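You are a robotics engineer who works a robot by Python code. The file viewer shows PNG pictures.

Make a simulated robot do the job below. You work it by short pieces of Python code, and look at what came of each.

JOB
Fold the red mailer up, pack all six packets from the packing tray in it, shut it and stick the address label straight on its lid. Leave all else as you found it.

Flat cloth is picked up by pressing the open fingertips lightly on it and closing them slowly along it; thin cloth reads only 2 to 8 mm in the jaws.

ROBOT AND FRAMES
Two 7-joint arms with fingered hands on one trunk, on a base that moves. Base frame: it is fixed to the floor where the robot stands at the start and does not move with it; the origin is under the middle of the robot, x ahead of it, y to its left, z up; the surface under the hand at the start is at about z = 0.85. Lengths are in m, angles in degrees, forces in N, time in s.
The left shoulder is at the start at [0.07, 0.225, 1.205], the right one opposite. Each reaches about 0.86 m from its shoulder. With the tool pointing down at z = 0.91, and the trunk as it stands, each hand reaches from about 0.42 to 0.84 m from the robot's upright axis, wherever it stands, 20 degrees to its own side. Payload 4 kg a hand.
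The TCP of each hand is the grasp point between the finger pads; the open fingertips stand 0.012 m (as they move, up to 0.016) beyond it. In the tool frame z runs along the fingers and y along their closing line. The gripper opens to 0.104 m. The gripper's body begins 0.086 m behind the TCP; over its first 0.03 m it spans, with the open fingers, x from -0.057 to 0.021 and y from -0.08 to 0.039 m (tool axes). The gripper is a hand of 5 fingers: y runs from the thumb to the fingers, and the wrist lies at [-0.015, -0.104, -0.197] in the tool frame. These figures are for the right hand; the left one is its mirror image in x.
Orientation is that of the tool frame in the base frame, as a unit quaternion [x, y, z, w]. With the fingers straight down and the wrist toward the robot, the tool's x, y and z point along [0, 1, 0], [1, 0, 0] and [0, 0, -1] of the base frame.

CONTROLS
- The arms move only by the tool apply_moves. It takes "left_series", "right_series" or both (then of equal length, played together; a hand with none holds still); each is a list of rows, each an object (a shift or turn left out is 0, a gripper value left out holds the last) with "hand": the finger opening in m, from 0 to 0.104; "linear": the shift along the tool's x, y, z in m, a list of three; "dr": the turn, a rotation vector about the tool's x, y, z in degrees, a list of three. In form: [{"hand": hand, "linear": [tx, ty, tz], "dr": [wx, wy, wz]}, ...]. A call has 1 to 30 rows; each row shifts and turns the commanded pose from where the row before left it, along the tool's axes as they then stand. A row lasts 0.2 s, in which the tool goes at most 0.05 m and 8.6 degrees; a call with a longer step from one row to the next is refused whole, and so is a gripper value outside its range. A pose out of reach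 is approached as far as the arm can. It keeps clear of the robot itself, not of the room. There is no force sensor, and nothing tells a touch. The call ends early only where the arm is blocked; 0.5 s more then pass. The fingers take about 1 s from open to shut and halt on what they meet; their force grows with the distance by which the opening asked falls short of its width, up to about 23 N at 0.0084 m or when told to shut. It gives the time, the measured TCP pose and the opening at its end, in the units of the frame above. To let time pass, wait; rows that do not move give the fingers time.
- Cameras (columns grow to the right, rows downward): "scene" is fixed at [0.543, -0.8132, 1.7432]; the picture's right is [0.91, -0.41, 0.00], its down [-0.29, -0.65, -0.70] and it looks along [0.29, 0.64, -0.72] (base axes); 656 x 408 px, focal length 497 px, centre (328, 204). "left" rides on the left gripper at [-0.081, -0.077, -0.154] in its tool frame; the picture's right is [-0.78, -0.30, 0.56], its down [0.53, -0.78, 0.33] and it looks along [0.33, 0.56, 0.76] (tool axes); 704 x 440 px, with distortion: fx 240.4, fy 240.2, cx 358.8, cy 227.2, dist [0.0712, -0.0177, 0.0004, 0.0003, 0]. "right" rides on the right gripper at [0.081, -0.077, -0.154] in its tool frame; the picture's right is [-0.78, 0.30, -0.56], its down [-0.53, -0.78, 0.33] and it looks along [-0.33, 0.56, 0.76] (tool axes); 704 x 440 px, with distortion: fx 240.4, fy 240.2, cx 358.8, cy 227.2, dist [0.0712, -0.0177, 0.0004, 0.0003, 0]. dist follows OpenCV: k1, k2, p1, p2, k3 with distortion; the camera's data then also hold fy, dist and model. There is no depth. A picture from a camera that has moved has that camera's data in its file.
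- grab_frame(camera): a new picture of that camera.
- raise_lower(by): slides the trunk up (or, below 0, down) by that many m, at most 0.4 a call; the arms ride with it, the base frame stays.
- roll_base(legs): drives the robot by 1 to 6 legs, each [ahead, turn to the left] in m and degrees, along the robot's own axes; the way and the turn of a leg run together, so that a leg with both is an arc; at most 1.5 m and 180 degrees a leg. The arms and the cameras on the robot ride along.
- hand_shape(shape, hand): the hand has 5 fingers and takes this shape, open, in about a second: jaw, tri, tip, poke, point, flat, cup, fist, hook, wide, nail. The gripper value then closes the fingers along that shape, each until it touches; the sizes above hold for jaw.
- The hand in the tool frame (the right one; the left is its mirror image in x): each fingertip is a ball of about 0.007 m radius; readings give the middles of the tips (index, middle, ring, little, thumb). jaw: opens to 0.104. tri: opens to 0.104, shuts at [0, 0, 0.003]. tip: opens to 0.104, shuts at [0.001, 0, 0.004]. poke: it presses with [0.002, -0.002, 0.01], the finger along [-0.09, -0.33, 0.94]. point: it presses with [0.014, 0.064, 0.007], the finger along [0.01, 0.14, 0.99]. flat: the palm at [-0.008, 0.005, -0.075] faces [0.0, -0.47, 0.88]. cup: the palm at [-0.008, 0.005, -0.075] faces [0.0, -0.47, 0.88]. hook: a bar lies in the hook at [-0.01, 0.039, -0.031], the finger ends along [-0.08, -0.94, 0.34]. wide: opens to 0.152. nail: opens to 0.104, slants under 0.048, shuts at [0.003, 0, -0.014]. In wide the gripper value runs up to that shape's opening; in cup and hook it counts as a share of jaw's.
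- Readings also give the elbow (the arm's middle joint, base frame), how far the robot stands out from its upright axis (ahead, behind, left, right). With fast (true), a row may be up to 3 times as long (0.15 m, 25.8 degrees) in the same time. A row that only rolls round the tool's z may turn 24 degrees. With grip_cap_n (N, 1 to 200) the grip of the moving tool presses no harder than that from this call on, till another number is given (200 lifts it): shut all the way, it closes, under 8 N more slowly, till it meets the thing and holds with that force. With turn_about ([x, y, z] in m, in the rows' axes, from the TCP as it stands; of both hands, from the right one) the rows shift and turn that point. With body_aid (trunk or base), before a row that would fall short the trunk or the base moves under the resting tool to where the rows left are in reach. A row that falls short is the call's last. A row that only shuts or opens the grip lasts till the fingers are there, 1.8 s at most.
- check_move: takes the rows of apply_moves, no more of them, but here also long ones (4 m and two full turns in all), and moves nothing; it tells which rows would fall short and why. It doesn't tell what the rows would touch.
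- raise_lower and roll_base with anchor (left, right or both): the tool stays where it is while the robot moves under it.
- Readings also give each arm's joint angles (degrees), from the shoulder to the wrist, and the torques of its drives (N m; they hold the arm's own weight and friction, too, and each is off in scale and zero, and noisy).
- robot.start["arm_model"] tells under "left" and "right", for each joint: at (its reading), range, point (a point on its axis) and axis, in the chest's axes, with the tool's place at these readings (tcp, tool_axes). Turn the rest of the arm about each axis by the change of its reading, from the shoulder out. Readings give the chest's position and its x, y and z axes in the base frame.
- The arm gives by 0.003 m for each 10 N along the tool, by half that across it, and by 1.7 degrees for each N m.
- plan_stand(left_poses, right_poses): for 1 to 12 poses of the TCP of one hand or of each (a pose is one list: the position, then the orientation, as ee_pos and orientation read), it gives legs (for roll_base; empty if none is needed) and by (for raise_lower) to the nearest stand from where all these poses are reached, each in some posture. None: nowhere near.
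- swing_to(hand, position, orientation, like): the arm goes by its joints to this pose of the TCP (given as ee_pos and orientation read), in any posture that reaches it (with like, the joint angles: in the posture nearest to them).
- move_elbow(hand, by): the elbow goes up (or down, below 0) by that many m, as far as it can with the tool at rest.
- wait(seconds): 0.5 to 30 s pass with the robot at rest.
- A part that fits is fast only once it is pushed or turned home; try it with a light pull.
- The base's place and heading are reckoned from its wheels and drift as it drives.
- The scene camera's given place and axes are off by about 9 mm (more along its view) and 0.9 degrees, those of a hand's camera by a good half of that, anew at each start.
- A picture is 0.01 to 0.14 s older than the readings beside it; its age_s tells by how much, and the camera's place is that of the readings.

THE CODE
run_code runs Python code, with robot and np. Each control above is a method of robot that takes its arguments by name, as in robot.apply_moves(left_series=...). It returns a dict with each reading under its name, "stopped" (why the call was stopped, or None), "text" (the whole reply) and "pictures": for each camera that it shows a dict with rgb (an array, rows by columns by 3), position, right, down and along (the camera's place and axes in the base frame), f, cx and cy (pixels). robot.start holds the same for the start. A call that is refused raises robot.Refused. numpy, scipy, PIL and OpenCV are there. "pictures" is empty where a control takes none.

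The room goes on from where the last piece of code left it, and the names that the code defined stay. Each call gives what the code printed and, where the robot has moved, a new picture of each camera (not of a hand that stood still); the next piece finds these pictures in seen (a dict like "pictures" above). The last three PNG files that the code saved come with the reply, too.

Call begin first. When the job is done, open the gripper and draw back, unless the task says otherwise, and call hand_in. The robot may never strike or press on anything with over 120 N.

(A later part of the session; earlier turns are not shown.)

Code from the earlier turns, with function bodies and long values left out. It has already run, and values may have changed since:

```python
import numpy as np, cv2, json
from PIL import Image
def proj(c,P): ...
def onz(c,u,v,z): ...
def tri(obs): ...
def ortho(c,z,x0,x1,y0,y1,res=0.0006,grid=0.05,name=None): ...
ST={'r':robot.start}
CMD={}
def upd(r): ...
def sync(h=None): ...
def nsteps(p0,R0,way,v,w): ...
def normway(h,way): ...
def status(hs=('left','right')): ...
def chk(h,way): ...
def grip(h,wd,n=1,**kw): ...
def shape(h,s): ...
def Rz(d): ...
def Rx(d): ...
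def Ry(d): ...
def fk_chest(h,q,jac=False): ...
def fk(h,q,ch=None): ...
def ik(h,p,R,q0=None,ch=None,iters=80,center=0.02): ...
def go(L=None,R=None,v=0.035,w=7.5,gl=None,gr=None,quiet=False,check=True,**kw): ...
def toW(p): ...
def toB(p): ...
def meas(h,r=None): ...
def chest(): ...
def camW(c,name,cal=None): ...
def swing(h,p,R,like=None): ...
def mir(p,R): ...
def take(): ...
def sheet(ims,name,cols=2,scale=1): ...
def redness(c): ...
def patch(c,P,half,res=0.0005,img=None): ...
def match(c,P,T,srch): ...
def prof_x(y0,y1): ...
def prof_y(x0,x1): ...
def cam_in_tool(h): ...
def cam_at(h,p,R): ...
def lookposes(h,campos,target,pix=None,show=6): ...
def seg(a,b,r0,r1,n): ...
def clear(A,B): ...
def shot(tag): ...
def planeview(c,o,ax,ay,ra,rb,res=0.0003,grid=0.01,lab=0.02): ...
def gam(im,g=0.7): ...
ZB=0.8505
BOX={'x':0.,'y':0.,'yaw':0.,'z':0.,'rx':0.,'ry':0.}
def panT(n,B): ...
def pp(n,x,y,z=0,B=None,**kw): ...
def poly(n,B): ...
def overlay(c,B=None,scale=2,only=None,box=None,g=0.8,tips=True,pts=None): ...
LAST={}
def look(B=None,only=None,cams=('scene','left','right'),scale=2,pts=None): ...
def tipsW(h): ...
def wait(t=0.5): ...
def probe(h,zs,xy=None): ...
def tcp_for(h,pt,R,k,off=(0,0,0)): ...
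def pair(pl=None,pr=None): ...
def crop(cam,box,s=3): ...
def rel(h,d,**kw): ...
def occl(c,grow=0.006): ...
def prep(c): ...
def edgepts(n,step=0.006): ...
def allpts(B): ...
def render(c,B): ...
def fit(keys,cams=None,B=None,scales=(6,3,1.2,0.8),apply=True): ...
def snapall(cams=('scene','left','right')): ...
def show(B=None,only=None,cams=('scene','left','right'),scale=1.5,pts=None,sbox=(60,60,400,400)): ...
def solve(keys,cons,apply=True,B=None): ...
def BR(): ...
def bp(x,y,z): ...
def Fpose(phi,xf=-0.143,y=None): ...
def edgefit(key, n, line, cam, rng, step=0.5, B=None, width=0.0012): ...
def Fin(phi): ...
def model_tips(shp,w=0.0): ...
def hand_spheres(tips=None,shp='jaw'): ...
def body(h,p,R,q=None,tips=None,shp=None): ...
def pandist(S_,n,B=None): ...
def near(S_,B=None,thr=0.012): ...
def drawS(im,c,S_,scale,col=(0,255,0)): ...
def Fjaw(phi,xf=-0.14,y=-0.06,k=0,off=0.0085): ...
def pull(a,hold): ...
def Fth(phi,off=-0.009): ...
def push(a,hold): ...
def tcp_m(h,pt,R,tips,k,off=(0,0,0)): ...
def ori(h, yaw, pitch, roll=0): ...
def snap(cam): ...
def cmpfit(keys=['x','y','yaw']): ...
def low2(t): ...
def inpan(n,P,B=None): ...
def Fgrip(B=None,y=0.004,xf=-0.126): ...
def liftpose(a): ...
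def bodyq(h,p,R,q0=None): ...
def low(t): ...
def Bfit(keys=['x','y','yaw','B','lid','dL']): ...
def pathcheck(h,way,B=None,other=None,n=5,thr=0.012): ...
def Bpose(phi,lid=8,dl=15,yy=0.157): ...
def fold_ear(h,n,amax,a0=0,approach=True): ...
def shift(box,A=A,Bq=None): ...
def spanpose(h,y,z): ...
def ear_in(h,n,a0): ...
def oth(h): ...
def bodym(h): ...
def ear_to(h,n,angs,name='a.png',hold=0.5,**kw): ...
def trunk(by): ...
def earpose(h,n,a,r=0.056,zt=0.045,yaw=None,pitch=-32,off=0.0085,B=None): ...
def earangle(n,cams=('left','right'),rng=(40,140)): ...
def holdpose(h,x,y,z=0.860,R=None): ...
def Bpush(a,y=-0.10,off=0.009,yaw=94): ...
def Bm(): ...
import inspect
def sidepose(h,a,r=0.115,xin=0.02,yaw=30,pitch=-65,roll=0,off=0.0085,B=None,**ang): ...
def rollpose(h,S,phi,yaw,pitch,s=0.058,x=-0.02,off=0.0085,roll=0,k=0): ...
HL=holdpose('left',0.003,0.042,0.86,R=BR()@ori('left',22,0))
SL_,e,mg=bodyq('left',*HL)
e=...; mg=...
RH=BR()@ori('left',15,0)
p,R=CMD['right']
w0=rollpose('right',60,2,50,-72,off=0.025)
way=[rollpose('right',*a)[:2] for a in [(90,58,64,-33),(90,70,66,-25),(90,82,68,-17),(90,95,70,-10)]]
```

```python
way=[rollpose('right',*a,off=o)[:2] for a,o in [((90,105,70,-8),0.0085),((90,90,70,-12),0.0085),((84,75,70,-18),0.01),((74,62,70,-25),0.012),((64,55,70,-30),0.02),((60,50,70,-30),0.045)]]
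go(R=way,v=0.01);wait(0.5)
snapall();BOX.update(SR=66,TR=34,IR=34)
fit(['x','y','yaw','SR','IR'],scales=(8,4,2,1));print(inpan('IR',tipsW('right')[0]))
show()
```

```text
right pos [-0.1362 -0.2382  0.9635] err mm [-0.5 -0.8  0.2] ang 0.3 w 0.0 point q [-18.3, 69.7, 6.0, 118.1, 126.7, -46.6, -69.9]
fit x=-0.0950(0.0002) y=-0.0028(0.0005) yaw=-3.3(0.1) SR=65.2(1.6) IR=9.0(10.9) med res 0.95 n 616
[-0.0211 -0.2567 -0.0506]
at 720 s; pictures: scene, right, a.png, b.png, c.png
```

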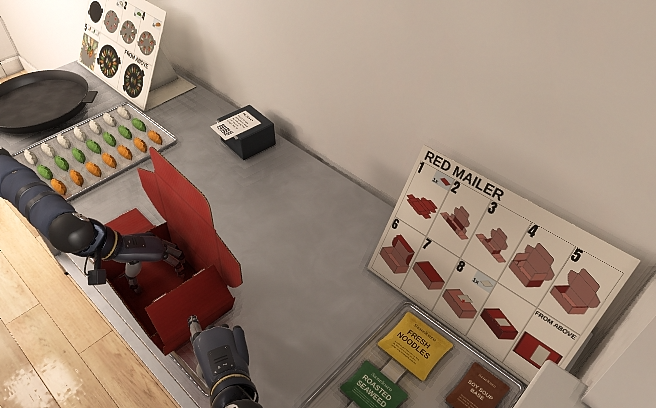

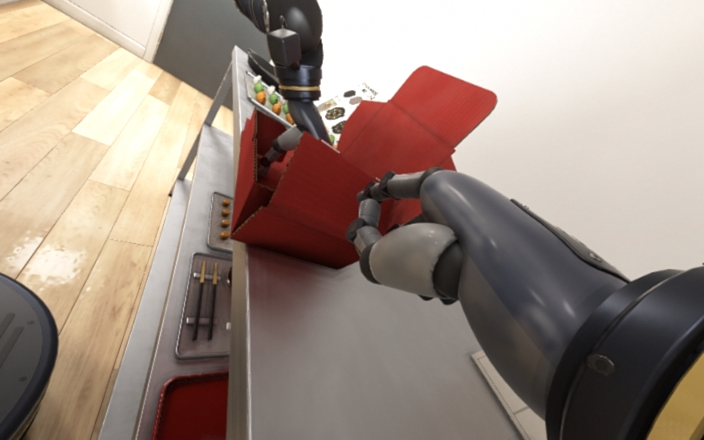

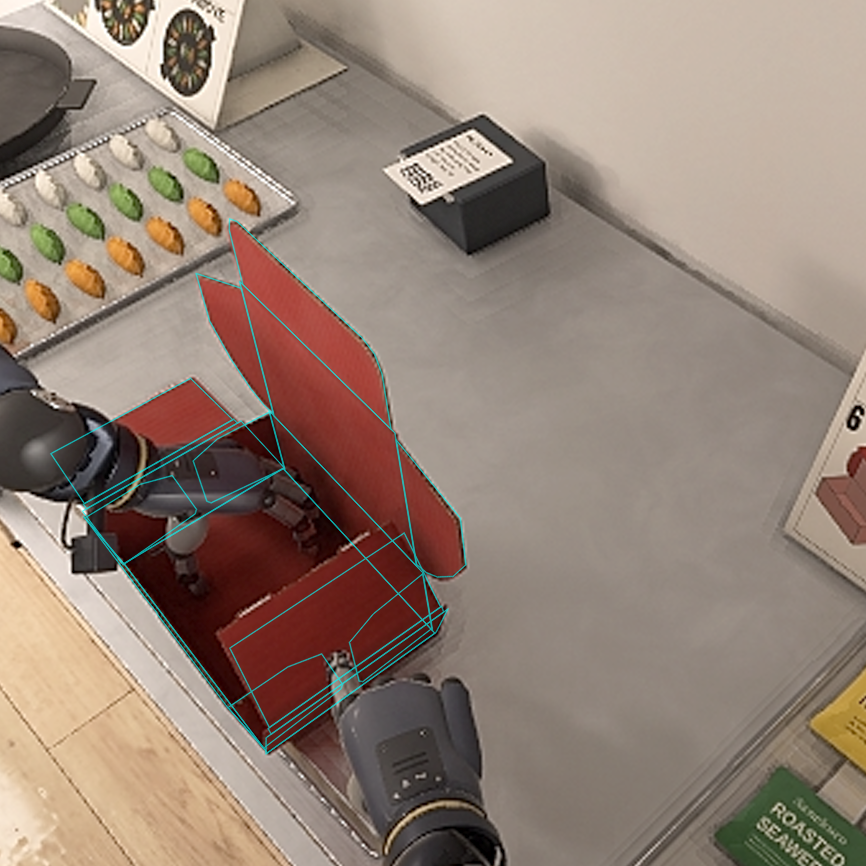

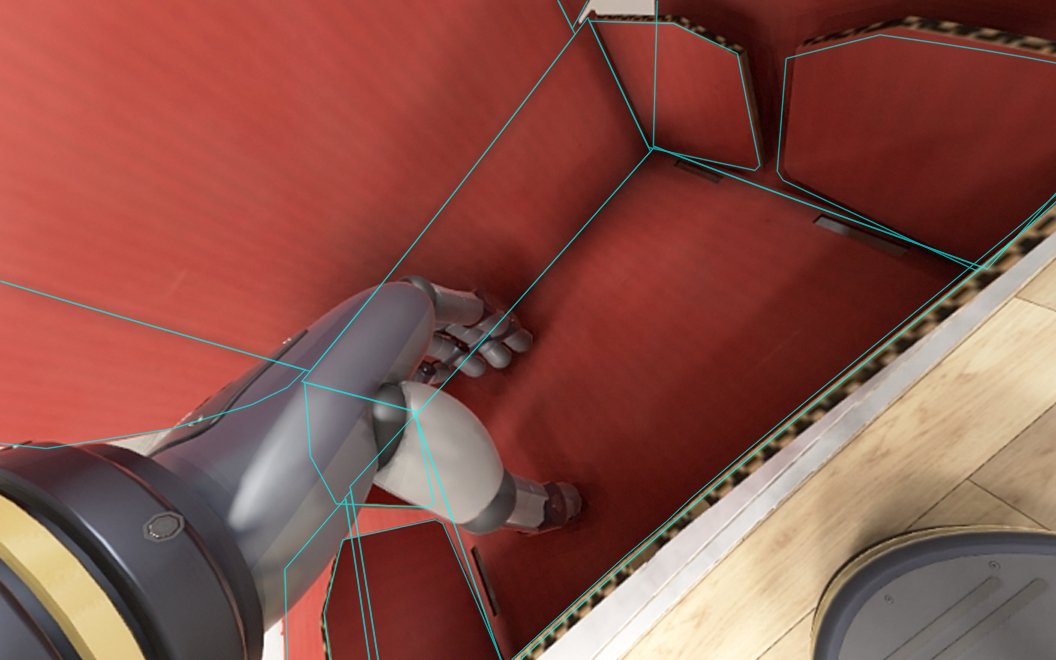

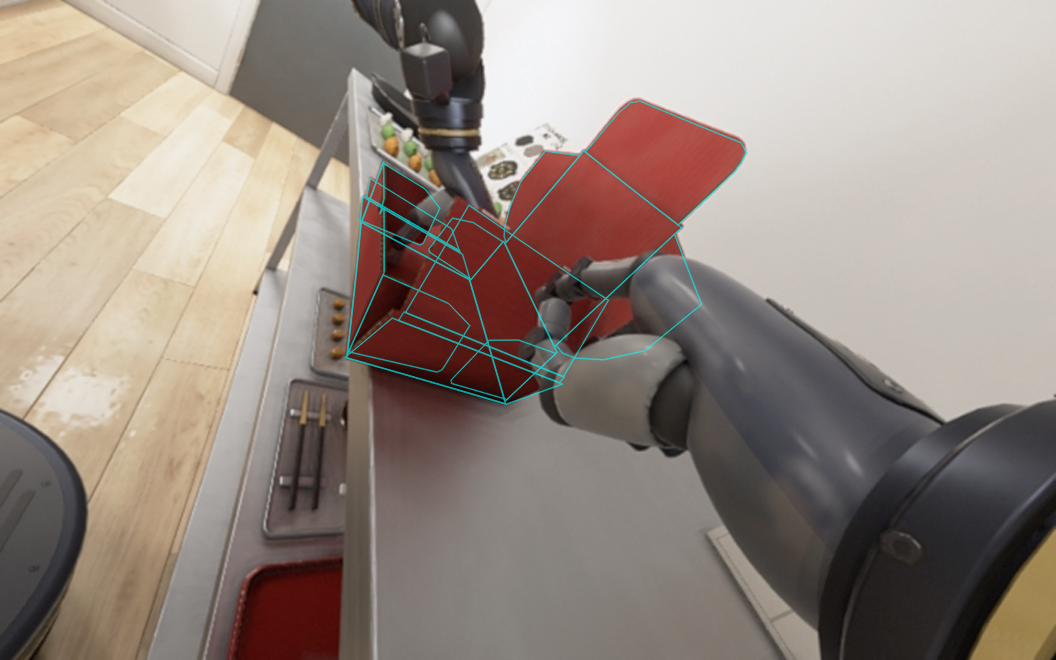

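```python
BOX.update(SR=66,TR=28,IR=28)
shape('right','jaw')
def pinchpose(h,S,phi,s=0.044,zt=0.05,pitch=None,w=None,x=-0.010,offf=0.0085,offt=0.0085,pmax=8,yaw=90):
    K=h[0].upper();s_=1 if h=='left' else -1;b=dict(BOX);b['S'+K]=S;b['T'+K]=phi/2;b['I'+K]=phi/2
    Pf=pp('I'+K,x,s_*(0.2028+s),-offf,B=b);Pt=pp('S'+K,x,s_*(0.1184+zt),-offt,B=b)
    inw=BR()@np.array([0,-s_,0.]);d=Pf-Pt;du=d@inw;dz=d[2]
    if pitch is None:
        pitch=-np.degrees(np.arctan2(dz,du));mid=(Pf+Pt)/2
        if pitch>pmax: pitch=pmax
        R=BR()@ori(h,yaw,pitch);w=(du*np.cos(np.radians(pitch))-dz*np.sin(np.radians(pitch)) if pitch<pmax else du/np.cos(np.radians(pitch)))-0.014
        p=mid-R@np.array([0,0,0.003])
    else:
        R=BR()@ori(h,yaw,pitch);p=Pf-R@np.array([0,w/2+0.007,0.0035])
    return p,R,b,float(max(w,0)),pitch
seq=[dict(S=66,phi=55,pitch=-38,w=0.06,offf=0.025),dict(S=66,phi=55,pitch=-38,w=0.06),dict(S=78,phi=68,pitch=-40,w=0.06),dict(S=86,phi=80,pitch=-40,w=0.059)]+[dict(S=90,phi=f) for f in [95,110,125,140,155,168,180]]
for kw in seq:
    p,R,b,w,pt=pinchpose('right',**kw)
    q,e,ea,mg=ik('right',p,R,iters=60,center=0.002);Sp=body('right',p,R,q,tips=model_tips('jaw',w),shp='jaw')
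    print(kw['S'],kw['phi'],np.round(p,3),'w %.3f pitch %.0f'%(w,pt),'ik %.4f mg %.0f'%(e,mg),near(Sp,b,0.005),'hands %.3f'%clear(Sp,bodym('left')),'miny %.2f'%(Sp[:,1]-Sp[:,3]).min())
chk('right',[pinchpose('right',**kw)[:2] for kw in seq])
```

```text
right jaw [[0.0064, 0.0599, 0.0021], [-0.0109, 0.05, 0.0048], [-0.0291, 0.0554, 0.0007], [-0.0429, 0.0449, -0.0142], [0.0017, -0.0548, 0.0035]] 0.0927 None
66 55 [-0.116 -0.181  0.959] w 0.060 pitch -38 ik 0.0000 mg 37 [] hands 0.130 miny -0.54
66 55 [-0.115 -0.167  0.951] w 0.060 pitch -38 ik 0.0000 mg 39 ['IR 0#44'] hands 0.121 miny -0.53
78 68 [-0.113 -0.133  0.944] w 0.060 pitch -40 ik 0.0000 mg 40 ['IR 0#44'] hands 0.100 miny -0.52
86 80 [-0.112 -0.111  0.932] w 0.059 pitch -40 ik 0.0000 mg 40 ['SR 5#72', 'IR 0#44'] hands 0.086 miny -0.51
90 95 [-0.111 -0.101  0.922] w 0.055 pitch -32 ik 0.0000 mg 37 ['eFR 1#72', 'SR 0#72', 'IR -0#44'] hands 0.074 miny -0.51
90 110 [-0.111 -0.101  0.916] w 0.049 pitch -23 ik 0.0000 mg 34 ['eFR 1#72', 'SR 0#72', 'IR -0#44'] hands 0.073 miny -0.52
90 125 [-0.111 -0.102  0.91 ] w 0.043 pitch -13 ik 0.0000 mg 32 ['eFR 1#72', 'SR -0#72', 'IR -0#44'] hands 0.070 miny -0.51
90 140 [-0.111 -0.104  0.905] w 0.036 pitch -2 ik 0.0000 mg 30 ['eFR 1#72', 'SR -0#72', 'IR -0#44'] hands 0.067 miny -0.50
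90 155 [-0.111 -0.108  0.9  ] w 0.028 pitch 8 ik 0.0000 mg 30 ['eFR 0#72', 'SR -0#72', 'TR 3#69', 'IR 0#44'] hands 0.069 miny -0.49
90 168 [-0.111 -0.112  0.897] w 0.019 pitch 8 ik 0.0000 mg 30 ['eFR 0#72', 'SR -0#72', 'TR 5#69', 'IR 1#44'] hands 0.075 miny -0.49
90 180 [-0.112 -0.117  0.896] w 0.010 pitch 8 ik 0.0000 mg 30 ['eFR 0#72', 'SR -0#72', 'IR 0#35'] hands 0.081 miny -0.49
every row is in reach
right fingertips at the last pose, as now bent (base frame): [[0.497, -0.179, 0.884], [0.513, -0.174, 0.883], [0.528, -0.167, 0.887], [0.543, -0.165, 0.905], [0.542, -0.288, 0.902]]
at 721 s; pictures: scene, right
```

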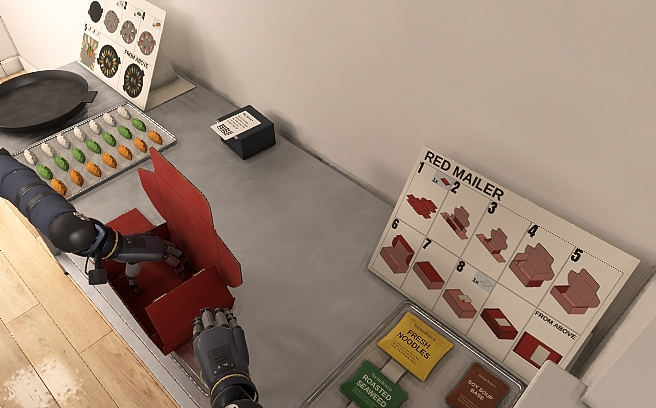

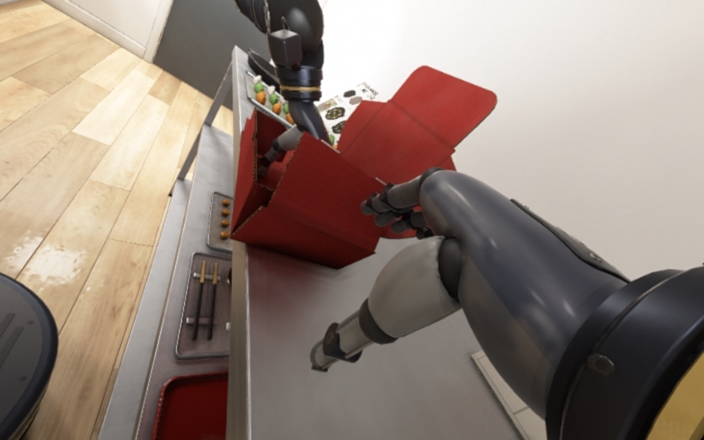

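```python
def pinchgo(h,seq,v=0.006,**kw):
    P=[pinchpose(h,**k) for k in seq];K=h[0].upper()
    return go(**{K:[p[:2] for p in P],'g'+K.lower():[p[3] for p in P]},v=v,w=5,**kw)
grip('right',0.06)
pinchgo('right',seq[:1],v=0.015,quiet=True)
pinchgo('right',seq[1:7]);wait(0.5)
snapall();BOX.update(SR=90,TR=62,IR=62)
fit(['x','y','yaw','F','B'],scales=(4,2,1));print(inpan('IR',tipsW('right')[:4]),inpan('SR',tipsW('right')[4]));status()
show()
```

```text
right pos [-0.1122 -0.1028  0.9093] err mm [-1.3 -1.  -0.8] ang 0.3 w 0.0423 jaw q [32.4, 47.7, -41.9, 112.4, 91.5, -64.9, -46.9]
fit x=-0.0962(0.0002) y=-0.0036(0.0005) yaw=-3.5(0.1) F=85.6(0.2) B=86.8(0.1) med res 0.91 n 459
[[-0.0157 -0.2473 -0.006 ]
 [ 0.0009 -0.249  -0.0083]
 [ 0.0175 -0.2431 -0.0074]
 [ 0.0334 -0.2357 -0.017 ]] [-0.0101 -0.1684 -0.0085]
left pos [-0.0911  0.0341  0.8642] err mm [ 1.8 -1.8 10.9] ang 0.7 w 0.0738 wide q [55.4, 32.0, -84.5, 120.8, 22.9, -79.9, 71.0]
right pos [-0.1124 -0.1026  0.9096] err mm [-1.5 -0.8 -0.5] ang 0.3 w 0.0418 jaw q [32.4, 47.7, -41.9, 112.4, 91.6, -64.8, -46.9]
at 730 s; pictures: scene, right, a.png, b.png, c.png
```

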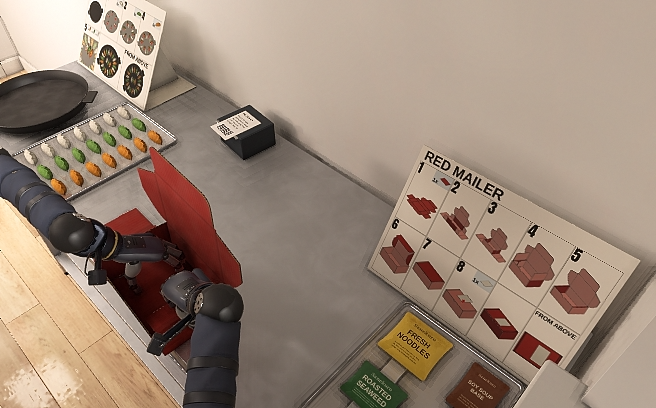

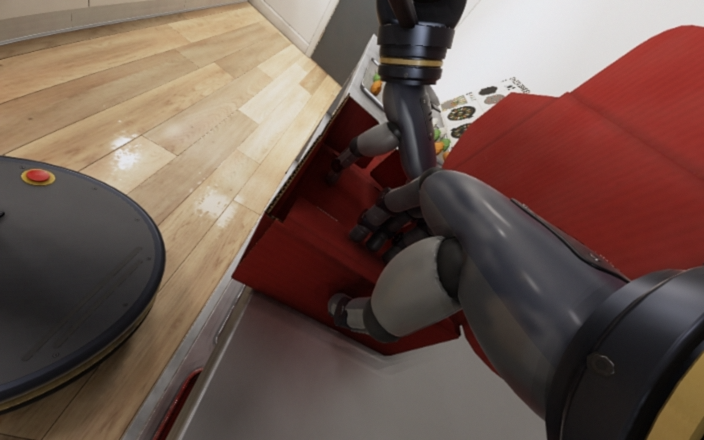

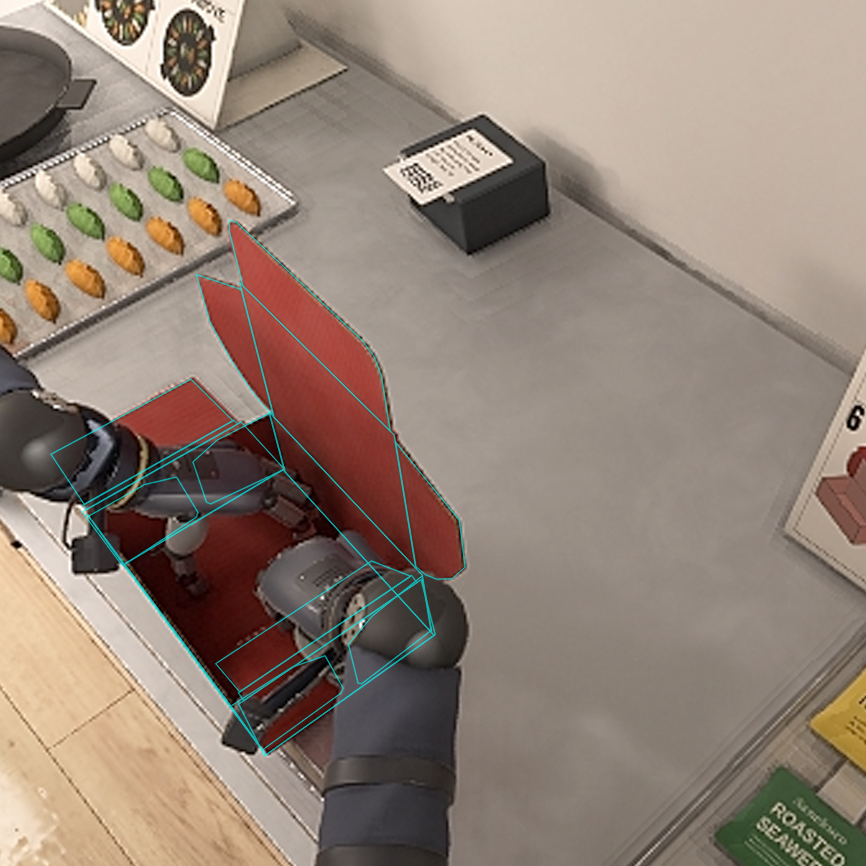

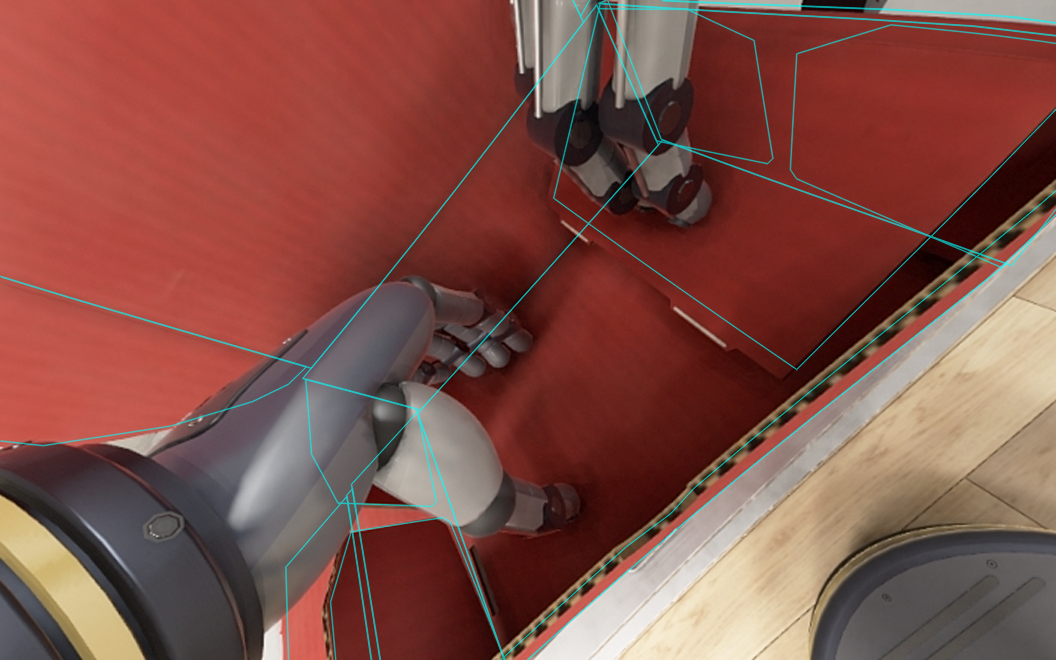

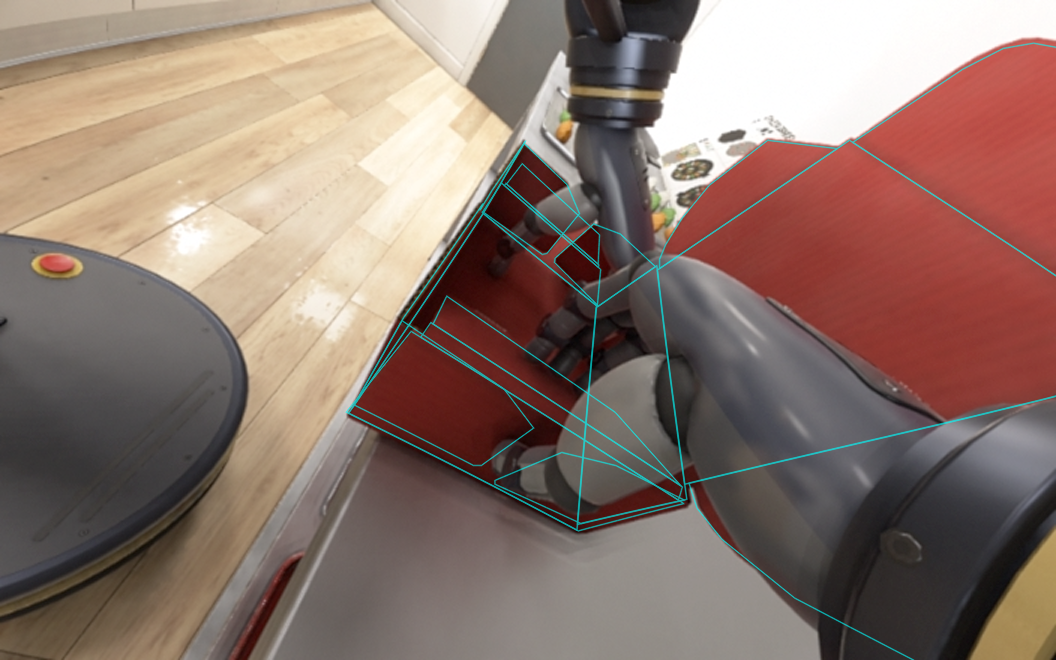

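```python
pinchgo('right',seq[7:10]);wait(0.5)
snapall();BOX.update(TR=84,IR=84);print(inpan('IR',tipsW('right')[:4]),inpan('SR',tipsW('right')[4]))
Image.fromarray(overlay(LAST['left'],scale=1.5)).save('a.png')
pinchgo('right',seq[10:11]);wait(0.5)
snapall();BOX.update(TR=90,IR=90);print(inpan('IR',tipsW('right')[:4]),inpan('SR',tipsW('right')[4]));status()
Image.fromarray(cv2.resize(gam(LAST['left']['rgb'],0.65)[0:260,350:704],None,fx=3.2,fy=3.2,interpolation=cv2.INTER_CUBIC)).save('b.png')
```

```text
right pos [-0.1134 -0.1117  0.8987] err mm [-0.3  1.2  1.3] ang 0.1 w 0.0314 jaw q [43.3, 42.7, -52.2, 114.0, 75.5, -79.3, -30.7]
[[-0.017  -0.244  -0.0119]
 [ 0.0003 -0.2457 -0.0131]
 [ 0.0154 -0.2419 -0.0125]
 [ 0.0328 -0.2309 -0.0175]] [-0.0102 -0.1642 -0.0061]
right pos [-0.1141 -0.1153  0.8969] err mm [-0.8  2.   1.2] ang 0.3 w 0.0221 jaw q [42.8, 43.4, -51.8, 114.1, 76.1, -78.7, -31.5]
[[-0.0174 -0.2402 -0.0168]
 [ 0.0003 -0.2396 -0.0184]
 [ 0.0164 -0.2369 -0.0151]
 [ 0.031  -0.2248 -0.0167]] [-0.0107 -0.1644 -0.0076]
left pos [-0.0912  0.0335  0.8642] err mm [ 1.7 -2.5 10.9] ang 0.6 w 0.0789 wide q [55.5, 32.0, -84.4, 120.8, 23.3, -79.9, 70.9]
right pos [-0.1141 -0.1152  0.8969] err mm [-0.7  2.1  1.2] ang 0.5 w 0.0212 jaw q [42.8, 43.4, -51.8, 114.1, 76.1, -78.7, -31.5]
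at 733 s; pictures: scene, right, left, a.png, b.png
```

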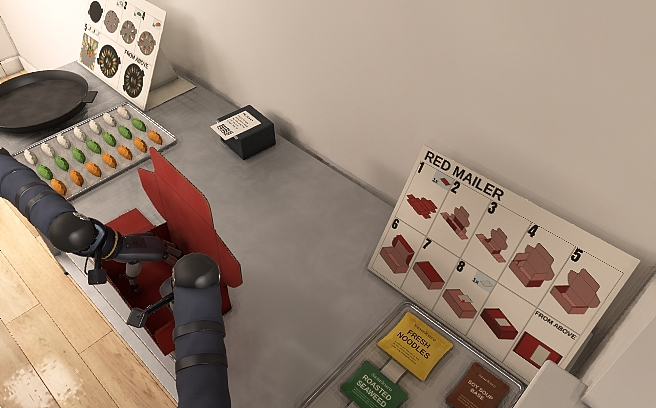

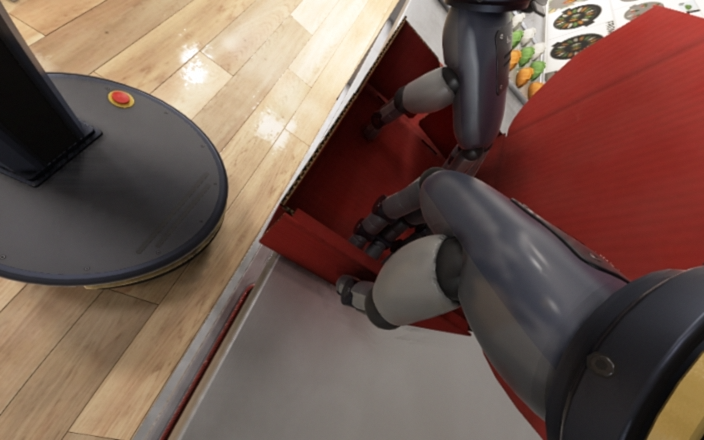

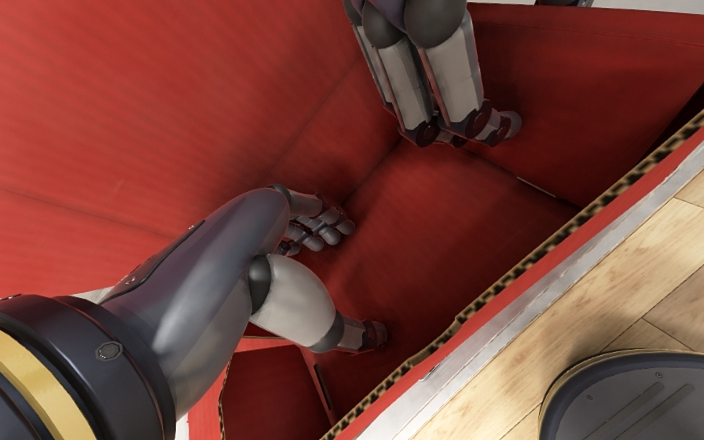

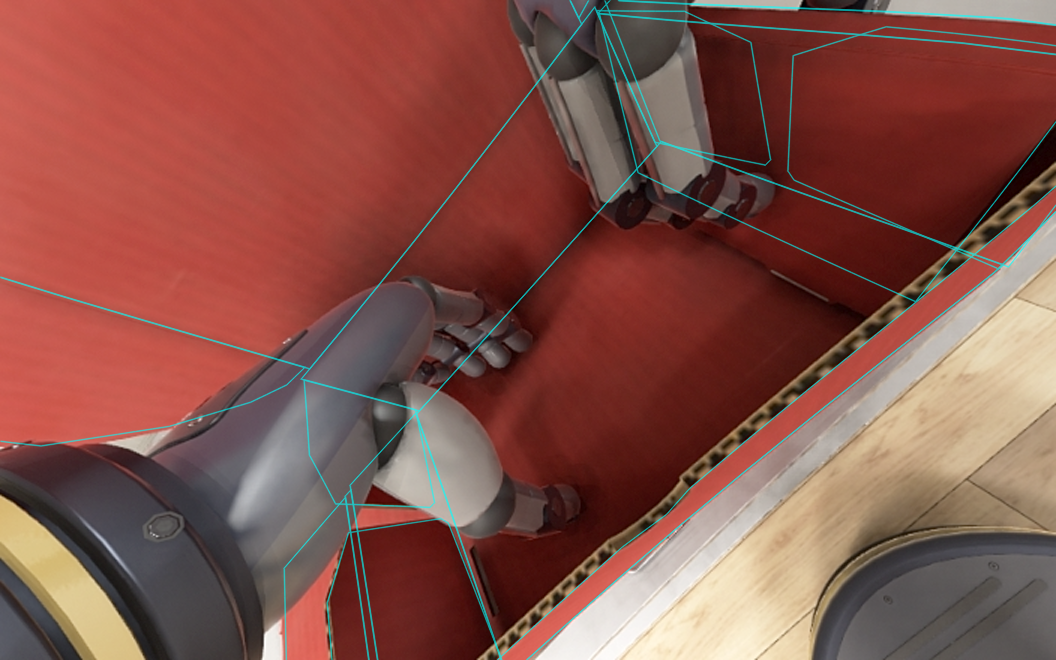

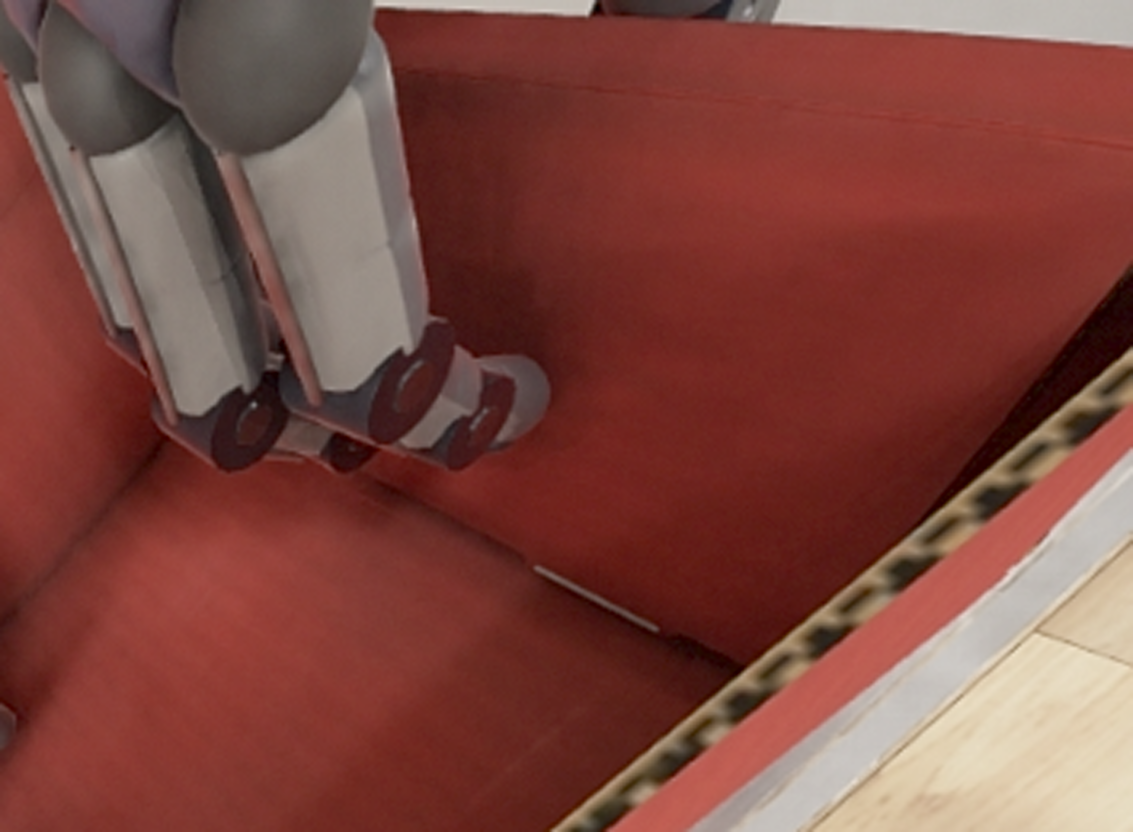

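```python
grip('right',0.0);wait(1.0)
snapall();print(inpan('IR',tipsW('right')[:4]),inpan('SR',tipsW('right')[4]));status()
Image.fromarray(cv2.resize(gam(LAST['left']['rgb'],0.65)[0:260,350:704],None,fx=3.2,fy=3.2,interpolation=cv2.INTER_CUBIC)).save('b.png')
Image.fromarray(cv2.resize(gam(LAST['right']['rgb'],0.6)[130:370,220:500],None,fx=4,fy=4,interpolation=cv2.INTER_CUBIC)).save('c.png')
```

```text
[[-0.0181 -0.2405 -0.0156]
 [ 0.0002 -0.2399 -0.0185]
 [ 0.0163 -0.2366 -0.0163]
 [ 0.0308 -0.225  -0.0167]] [-0.0116 -0.1639 -0.007 ]
left pos [-0.0912  0.0335  0.8638] err mm [ 1.7 -2.5 10.5] ang 0.8 w 0.075 wide q [55.4, 32.0, -84.5, 120.9, 22.9, -79.8, 71.0]
right pos [-0.1143 -0.1152  0.8966] err mm [-0.9  2.2  0.9] ang 0.4 w 0.021 jaw q [42.8, 43.4, -51.7, 114.1, 76.1, -78.6, -31.5]
at 735 s; pictures: scene, left, b.png, c.png
```

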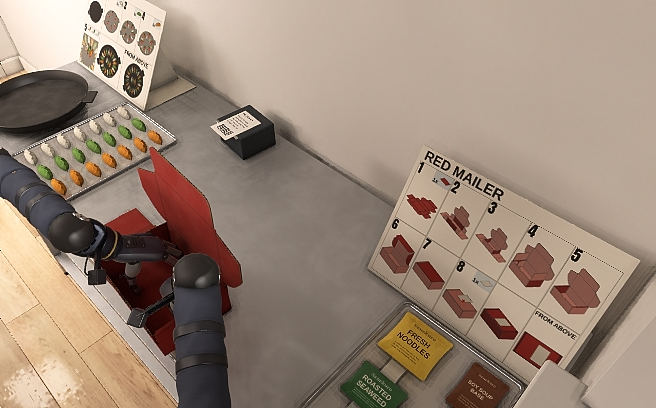

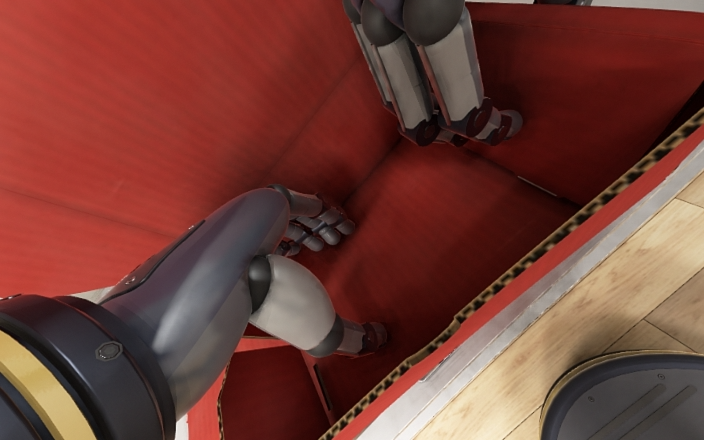

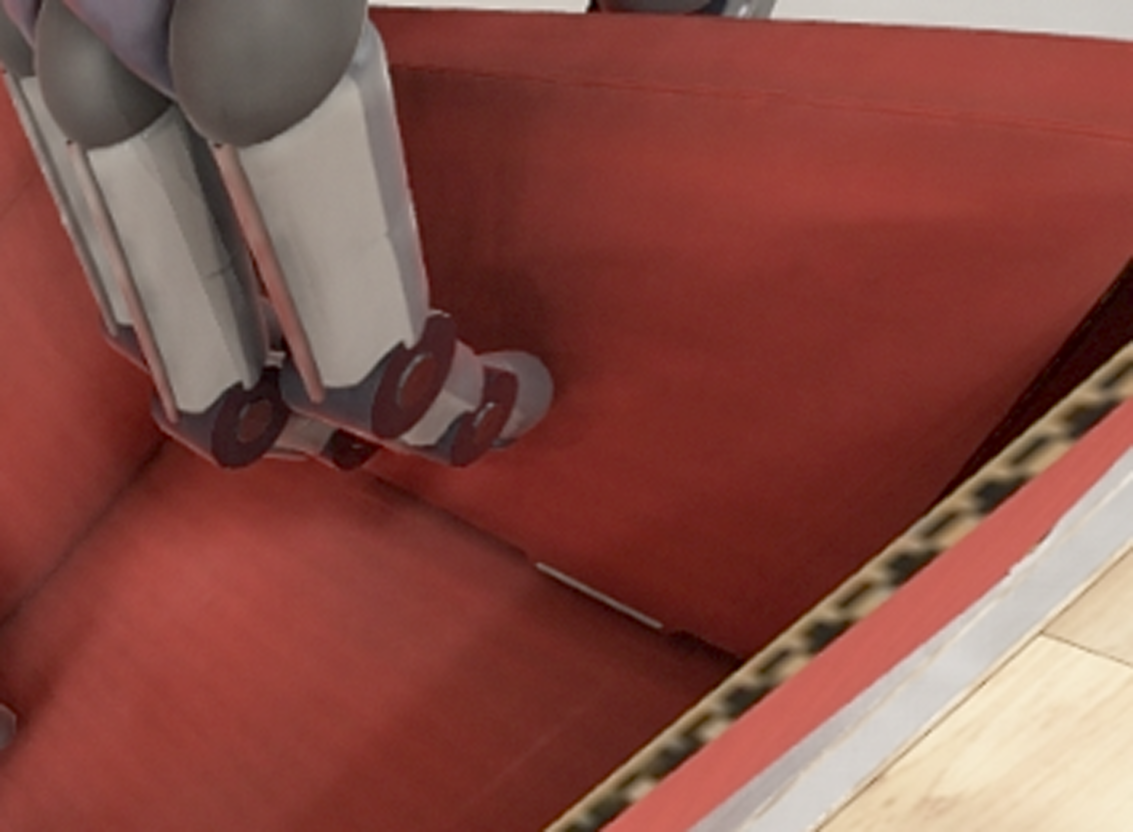

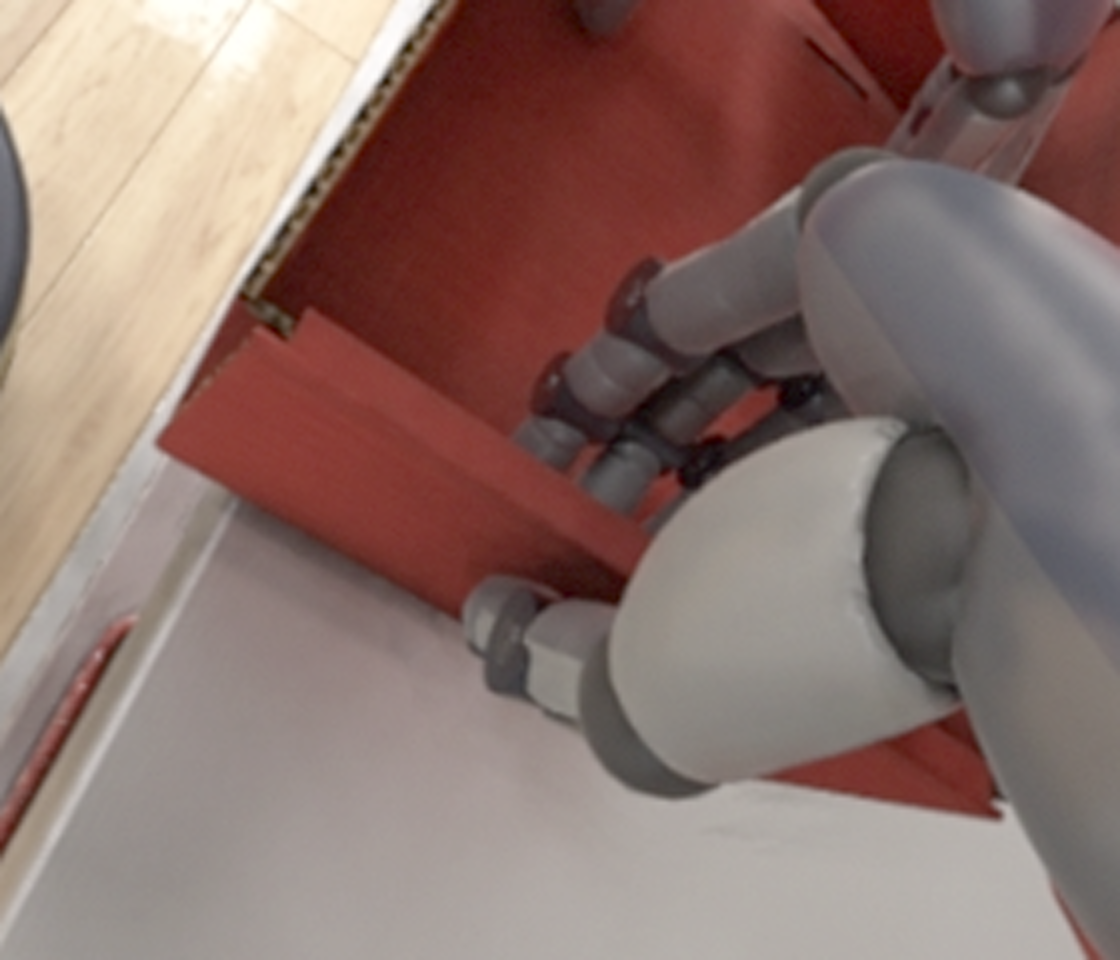

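```python
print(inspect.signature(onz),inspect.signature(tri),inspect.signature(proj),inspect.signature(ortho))
c=LAST['left']
for uv in [(350+540/3.2,565/3.2),(350+662/3.2,627/3.2),(350+400/3.2,487/3.2),(350+735/3.2,660/3.2)]:
    for z in [0.852,0.855]:
        print(uv,z,inpan('base',onz(c,uv,z)))
for S_,T_,I_ in [(90,90,90),(92,80,82),(92,70,92),(93,90,70)]:
    b=dict(BOX,SR=S_,TR=T_,IR=I_)
    print(S_,T_,I_,inpan('base',pp('IR',-0.04,-0.2028,0,B=b)),inpan('base',pp('IR',-0.04,-0.282,0,B=b)),inpan('IR',tipsW('right')[:2],B=b)[:,2],inpan('SR',tipsW('right')[4],B=b)[2])
b=dict(BOX,SR=92,TR=80,IR=82)
pts=[pp('base',x,-0.112,0.0015) for x in (-0.057,-0.025,0.025,0.057)]
Image.fromarray(overlay(c,b,scale=3.2,only=['base','SR','TR','IR','F'],box=(350,0,704,260),pts=pts)).save('a.png')
Image.fromarray(overlay(LAST['right'],b,scale=4,only=['base','SR','TR','IR','F'],box=(220,130,500,370))).save('b.png')
```

```text
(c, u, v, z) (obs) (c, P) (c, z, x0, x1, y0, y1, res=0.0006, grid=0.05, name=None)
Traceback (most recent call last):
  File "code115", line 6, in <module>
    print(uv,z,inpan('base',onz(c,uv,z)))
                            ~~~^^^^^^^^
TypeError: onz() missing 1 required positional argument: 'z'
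at 735 s; pictures: none, as the robot has not moved
```

```python
c=LAST['left']
for uv in [(350+540/3.2,565/3.2),(350+662/3.2,627/3.2),(350+400/3.2,487/3.2),(350+735/3.2,660/3.2)]:
    for z in [0.852,0.856]:
        print(np.round(uv),z,inpan('base',onz(c,*uv,z)))
for S_,T_,I_ in [(90,90,90),(92,80,82),(92,70,92),(93,90,70)]:
    b=dict(BOX,SR=S_,TR=T_,IR=I_)
    print(S_,T_,I_,inpan('base',pp('IR',-0.04,-0.2028,0,B=b)),inpan('base',pp('IR',-0.04,-0.282,0,B=b)),inpan('IR',tipsW('right')[:2],B=b)[:,2],inpan('SR',tipsW('right')[4],B=b)[2])
b=dict(BOX,SR=92,TR=80,IR=82)
pts=[pp('base',x,-0.112,0.0015) for x in (-0.057,-0.025,0.025,0.057)]
Image.fromarray(overlay(c,b,scale=3.2,only=['base','SR','TR','IR','F'],box=(350,0,704,260),pts=pts)).save('a.png')
Image.fromarray(overlay(LAST['right'],b,scale=4,only=['base','SR','TR','IR','F'],box=(220,130,500,370))).save('b.png')
```

```text
[519. 177.] 0.852 [-0.029  -0.0887  0.0012]
[519. 177.] 0.856 [-0.0307 -0.0872  0.0052]
[557. 196.] 0.852 [-0.0525 -0.0886  0.0012]
[557. 196.] 0.856 [-0.0536 -0.0871  0.0052]
[475. 152.] 0.852 [ 0.007  -0.0899  0.001 ]
[475. 152.] 0.856 [ 0.0044 -0.0883  0.0051]
[580. 206.] 0.852 [-0.0639 -0.0892  0.0013]
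[580. 206.] 0.856 [-0.0647 -0.0876  0.0053]
90 90 90 [-0.04   -0.1116  0.0776] [-0.04   -0.1116 -0.0016] [-0.0156 -0.0185] -0.006975849792043493
92 80 82 [-0.04   -0.109   0.0785] [-0.04   -0.0871  0.0024] [-0.0019 -0.0047] -0.00855932961877423
92 70 92 [-0.04   -0.1092  0.0797] [-0.04   -0.0874  0.0035] [-0.0018 -0.0047] -0.00855932961877423
93 90 70 [-0.04   -0.1075  0.0771] [-0.04   -0.0844  0.0014] [-0.0002 -0.0031] -0.009347279055675926
at 735 s; pictures: a.png, b.png
```

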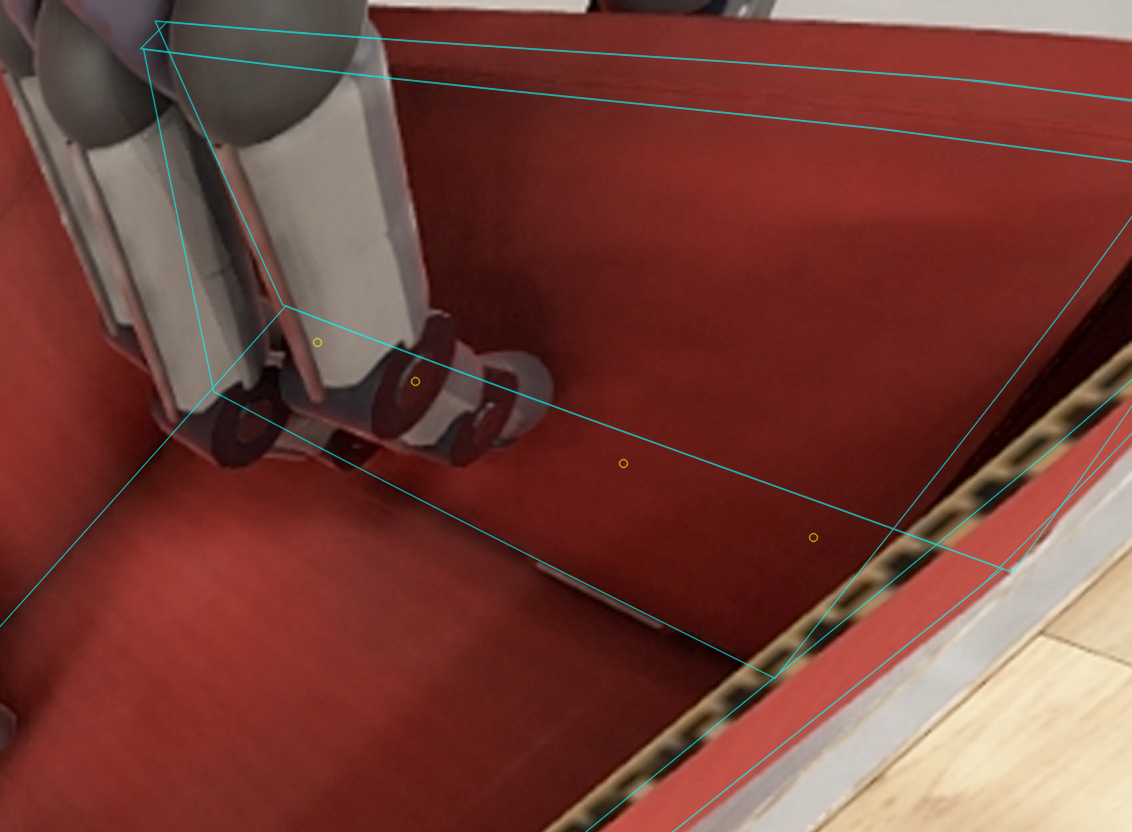

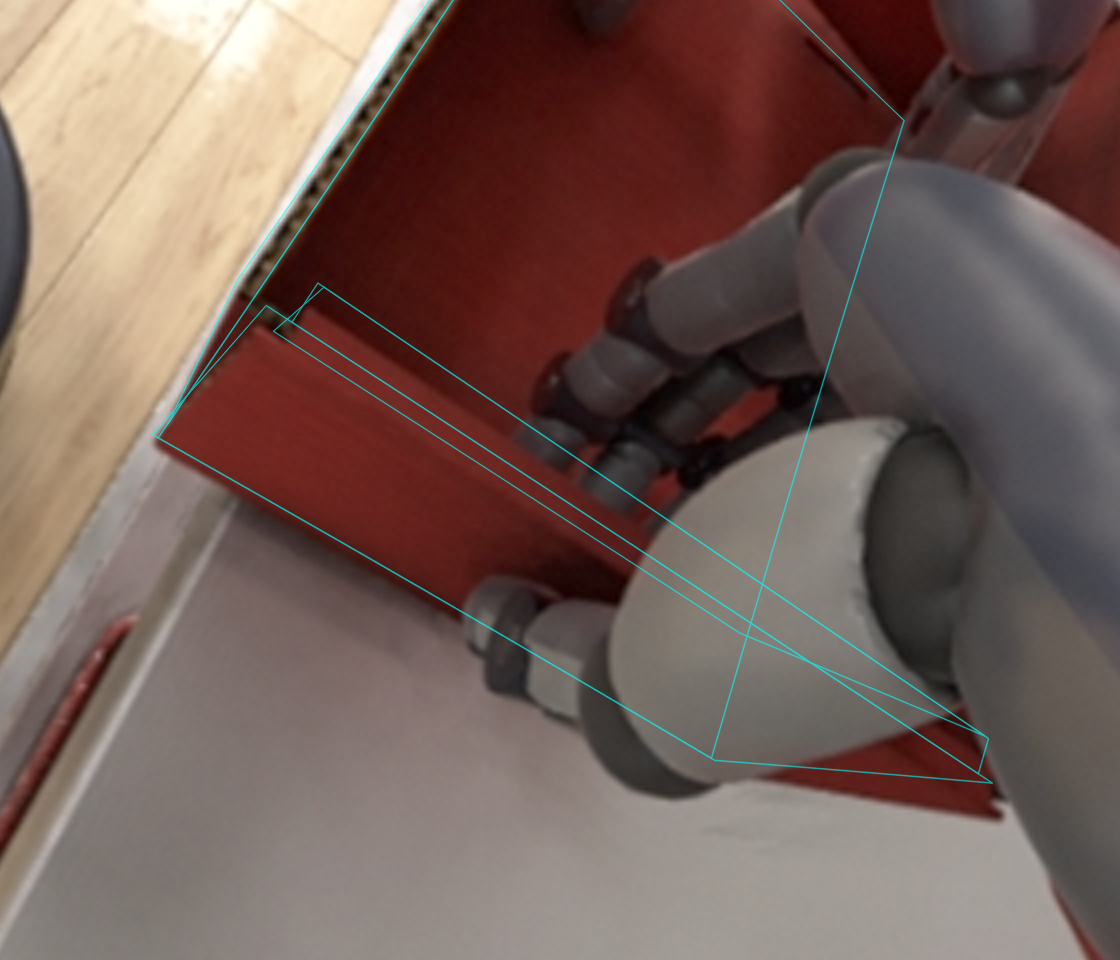

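```python
def wallpinch(h,w,z=0.017,x=-0.010,pitch=0,ut=-0.0085,yaw=90):
    s_=1 if h=='left' else -1;R=BR()@ori(h,yaw,pitch)
    Pt=bp(x,s_*(0.1184-ut),ZB+z);return Pt-R@np.array([0,-w/2-0.007,0.0025]),R
for w,z in [(0.034,0.044),(0.038,0.017),(0.012,0.017)]:
    p,R=wallpinch('right',w,z);q,e,ea,mg=ik('right',p,R,iters=40,center=0.002);Sp=body('right',p,R,q,tips=model_tips('jaw',w),shp='jaw')
    print(np.round(p,4),e,mg,near(Sp,dict(BOX,SR=88,TR=82,IR=83),0.008),'%.3f'%clear(Sp,bodym('left')))
go(R=[wallpinch('right',0.034,0.044,pitch=3)],gr=[0.034],v=0.004,w=2,quiet=True);wait(0.5)
go(R=[wallpinch('right',0.039,0.017)],gr=[0.039],v=0.005,w=2);wait(0.5)
snapall();Image.fromarray(cv2.resize(gam(LAST['left']['rgb'],0.65)[0:260,350:704],None,fx=2.5,fy=2.5,interpolation=cv2.INTER_CUBIC)).save('a.png')
print(inpan('base',tipsW('right')))
go(R=[wallpinch('right',0.028),wallpinch('right',0.018),wallpinch('right',0.011)],gr=[0.024,0.010,0.0],v=0.002,w=2);wait(1)
snapall();print(inpan('base',tipsW('right')));status()
Image.fromarray(cv2.resize(gam(LAST['left']['rgb'],0.65)[0:260,350:704],None,fx=3.2,fy=3.2,interpolation=cv2.INTER_CUBIC)).save('b.png')
```

```text
[-0.1125 -0.1057  0.897 ] 1.760893866893587e-16 30.4700355107324 ['eFR 1#72', 'SR -2#72', 'TR 4#69'] 0.069
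[-0.1124 -0.1037  0.87  ] 2.5589376332604516e-16 32.604600510006776 ['base 7#44', 'eFR 1#72', 'SR -1#72', 'TR 1#66', 'IR 7#66'] 0.068
[-0.1132 -0.1167  0.87  ] 8.326672684688674e-17 32.460930086491146 ['base 7#44', 'eFR 1#72', 'SR -1#72', 'TR 7#57', 'IR -7#62'] 0.088
right pos [-0.1118 -0.1035  0.8696] err mm [ 0.6 -0.3 -0.4] ang 0.2 w 0.0398 jaw q [36.7, 44.0, -50.1, 111.5, 78.1, -70.0, -38.4]
[[-0.0162 -0.074   0.0147]
 [ 0.0023 -0.0748  0.0152]
 [ 0.0179 -0.0769  0.0186]
 [ 0.034  -0.0755  0.0297]
 [-0.009  -0.128   0.0148]]
right pos [-0.1135 -0.1199  0.8675] err mm [-0.2 -2.7 -2.5] ang 0.2 w 0.0156 jaw q [35.7, 46.1, -49.2, 111.5, 79.5, -69.6, -40.3]
[[-0.0179 -0.1064  0.0126]
 [ 0.0001 -0.1058  0.0152]
 [ 0.0165 -0.1037  0.0171]
 [ 0.0327 -0.1053  0.0285]
 [-0.011  -0.1257  0.0149]]
left pos [-0.0901  0.0319  0.865 ] err mm [ 2.8 -4.1 11.7] ang 0.7 w 0.0767 wide q [55.5, 32.1, -84.5, 120.9, 22.9, -79.9, 70.9]
right pos [-0.1143 -0.1195  0.867 ] err mm [-1.  -2.3 -3. ] ang 0.3 w 0.0134 jaw q [35.7, 46.2, -49.1, 111.6, 79.6, -69.7, -40.3]
at 742 s; pictures: scene, right, a.png, b.png
```

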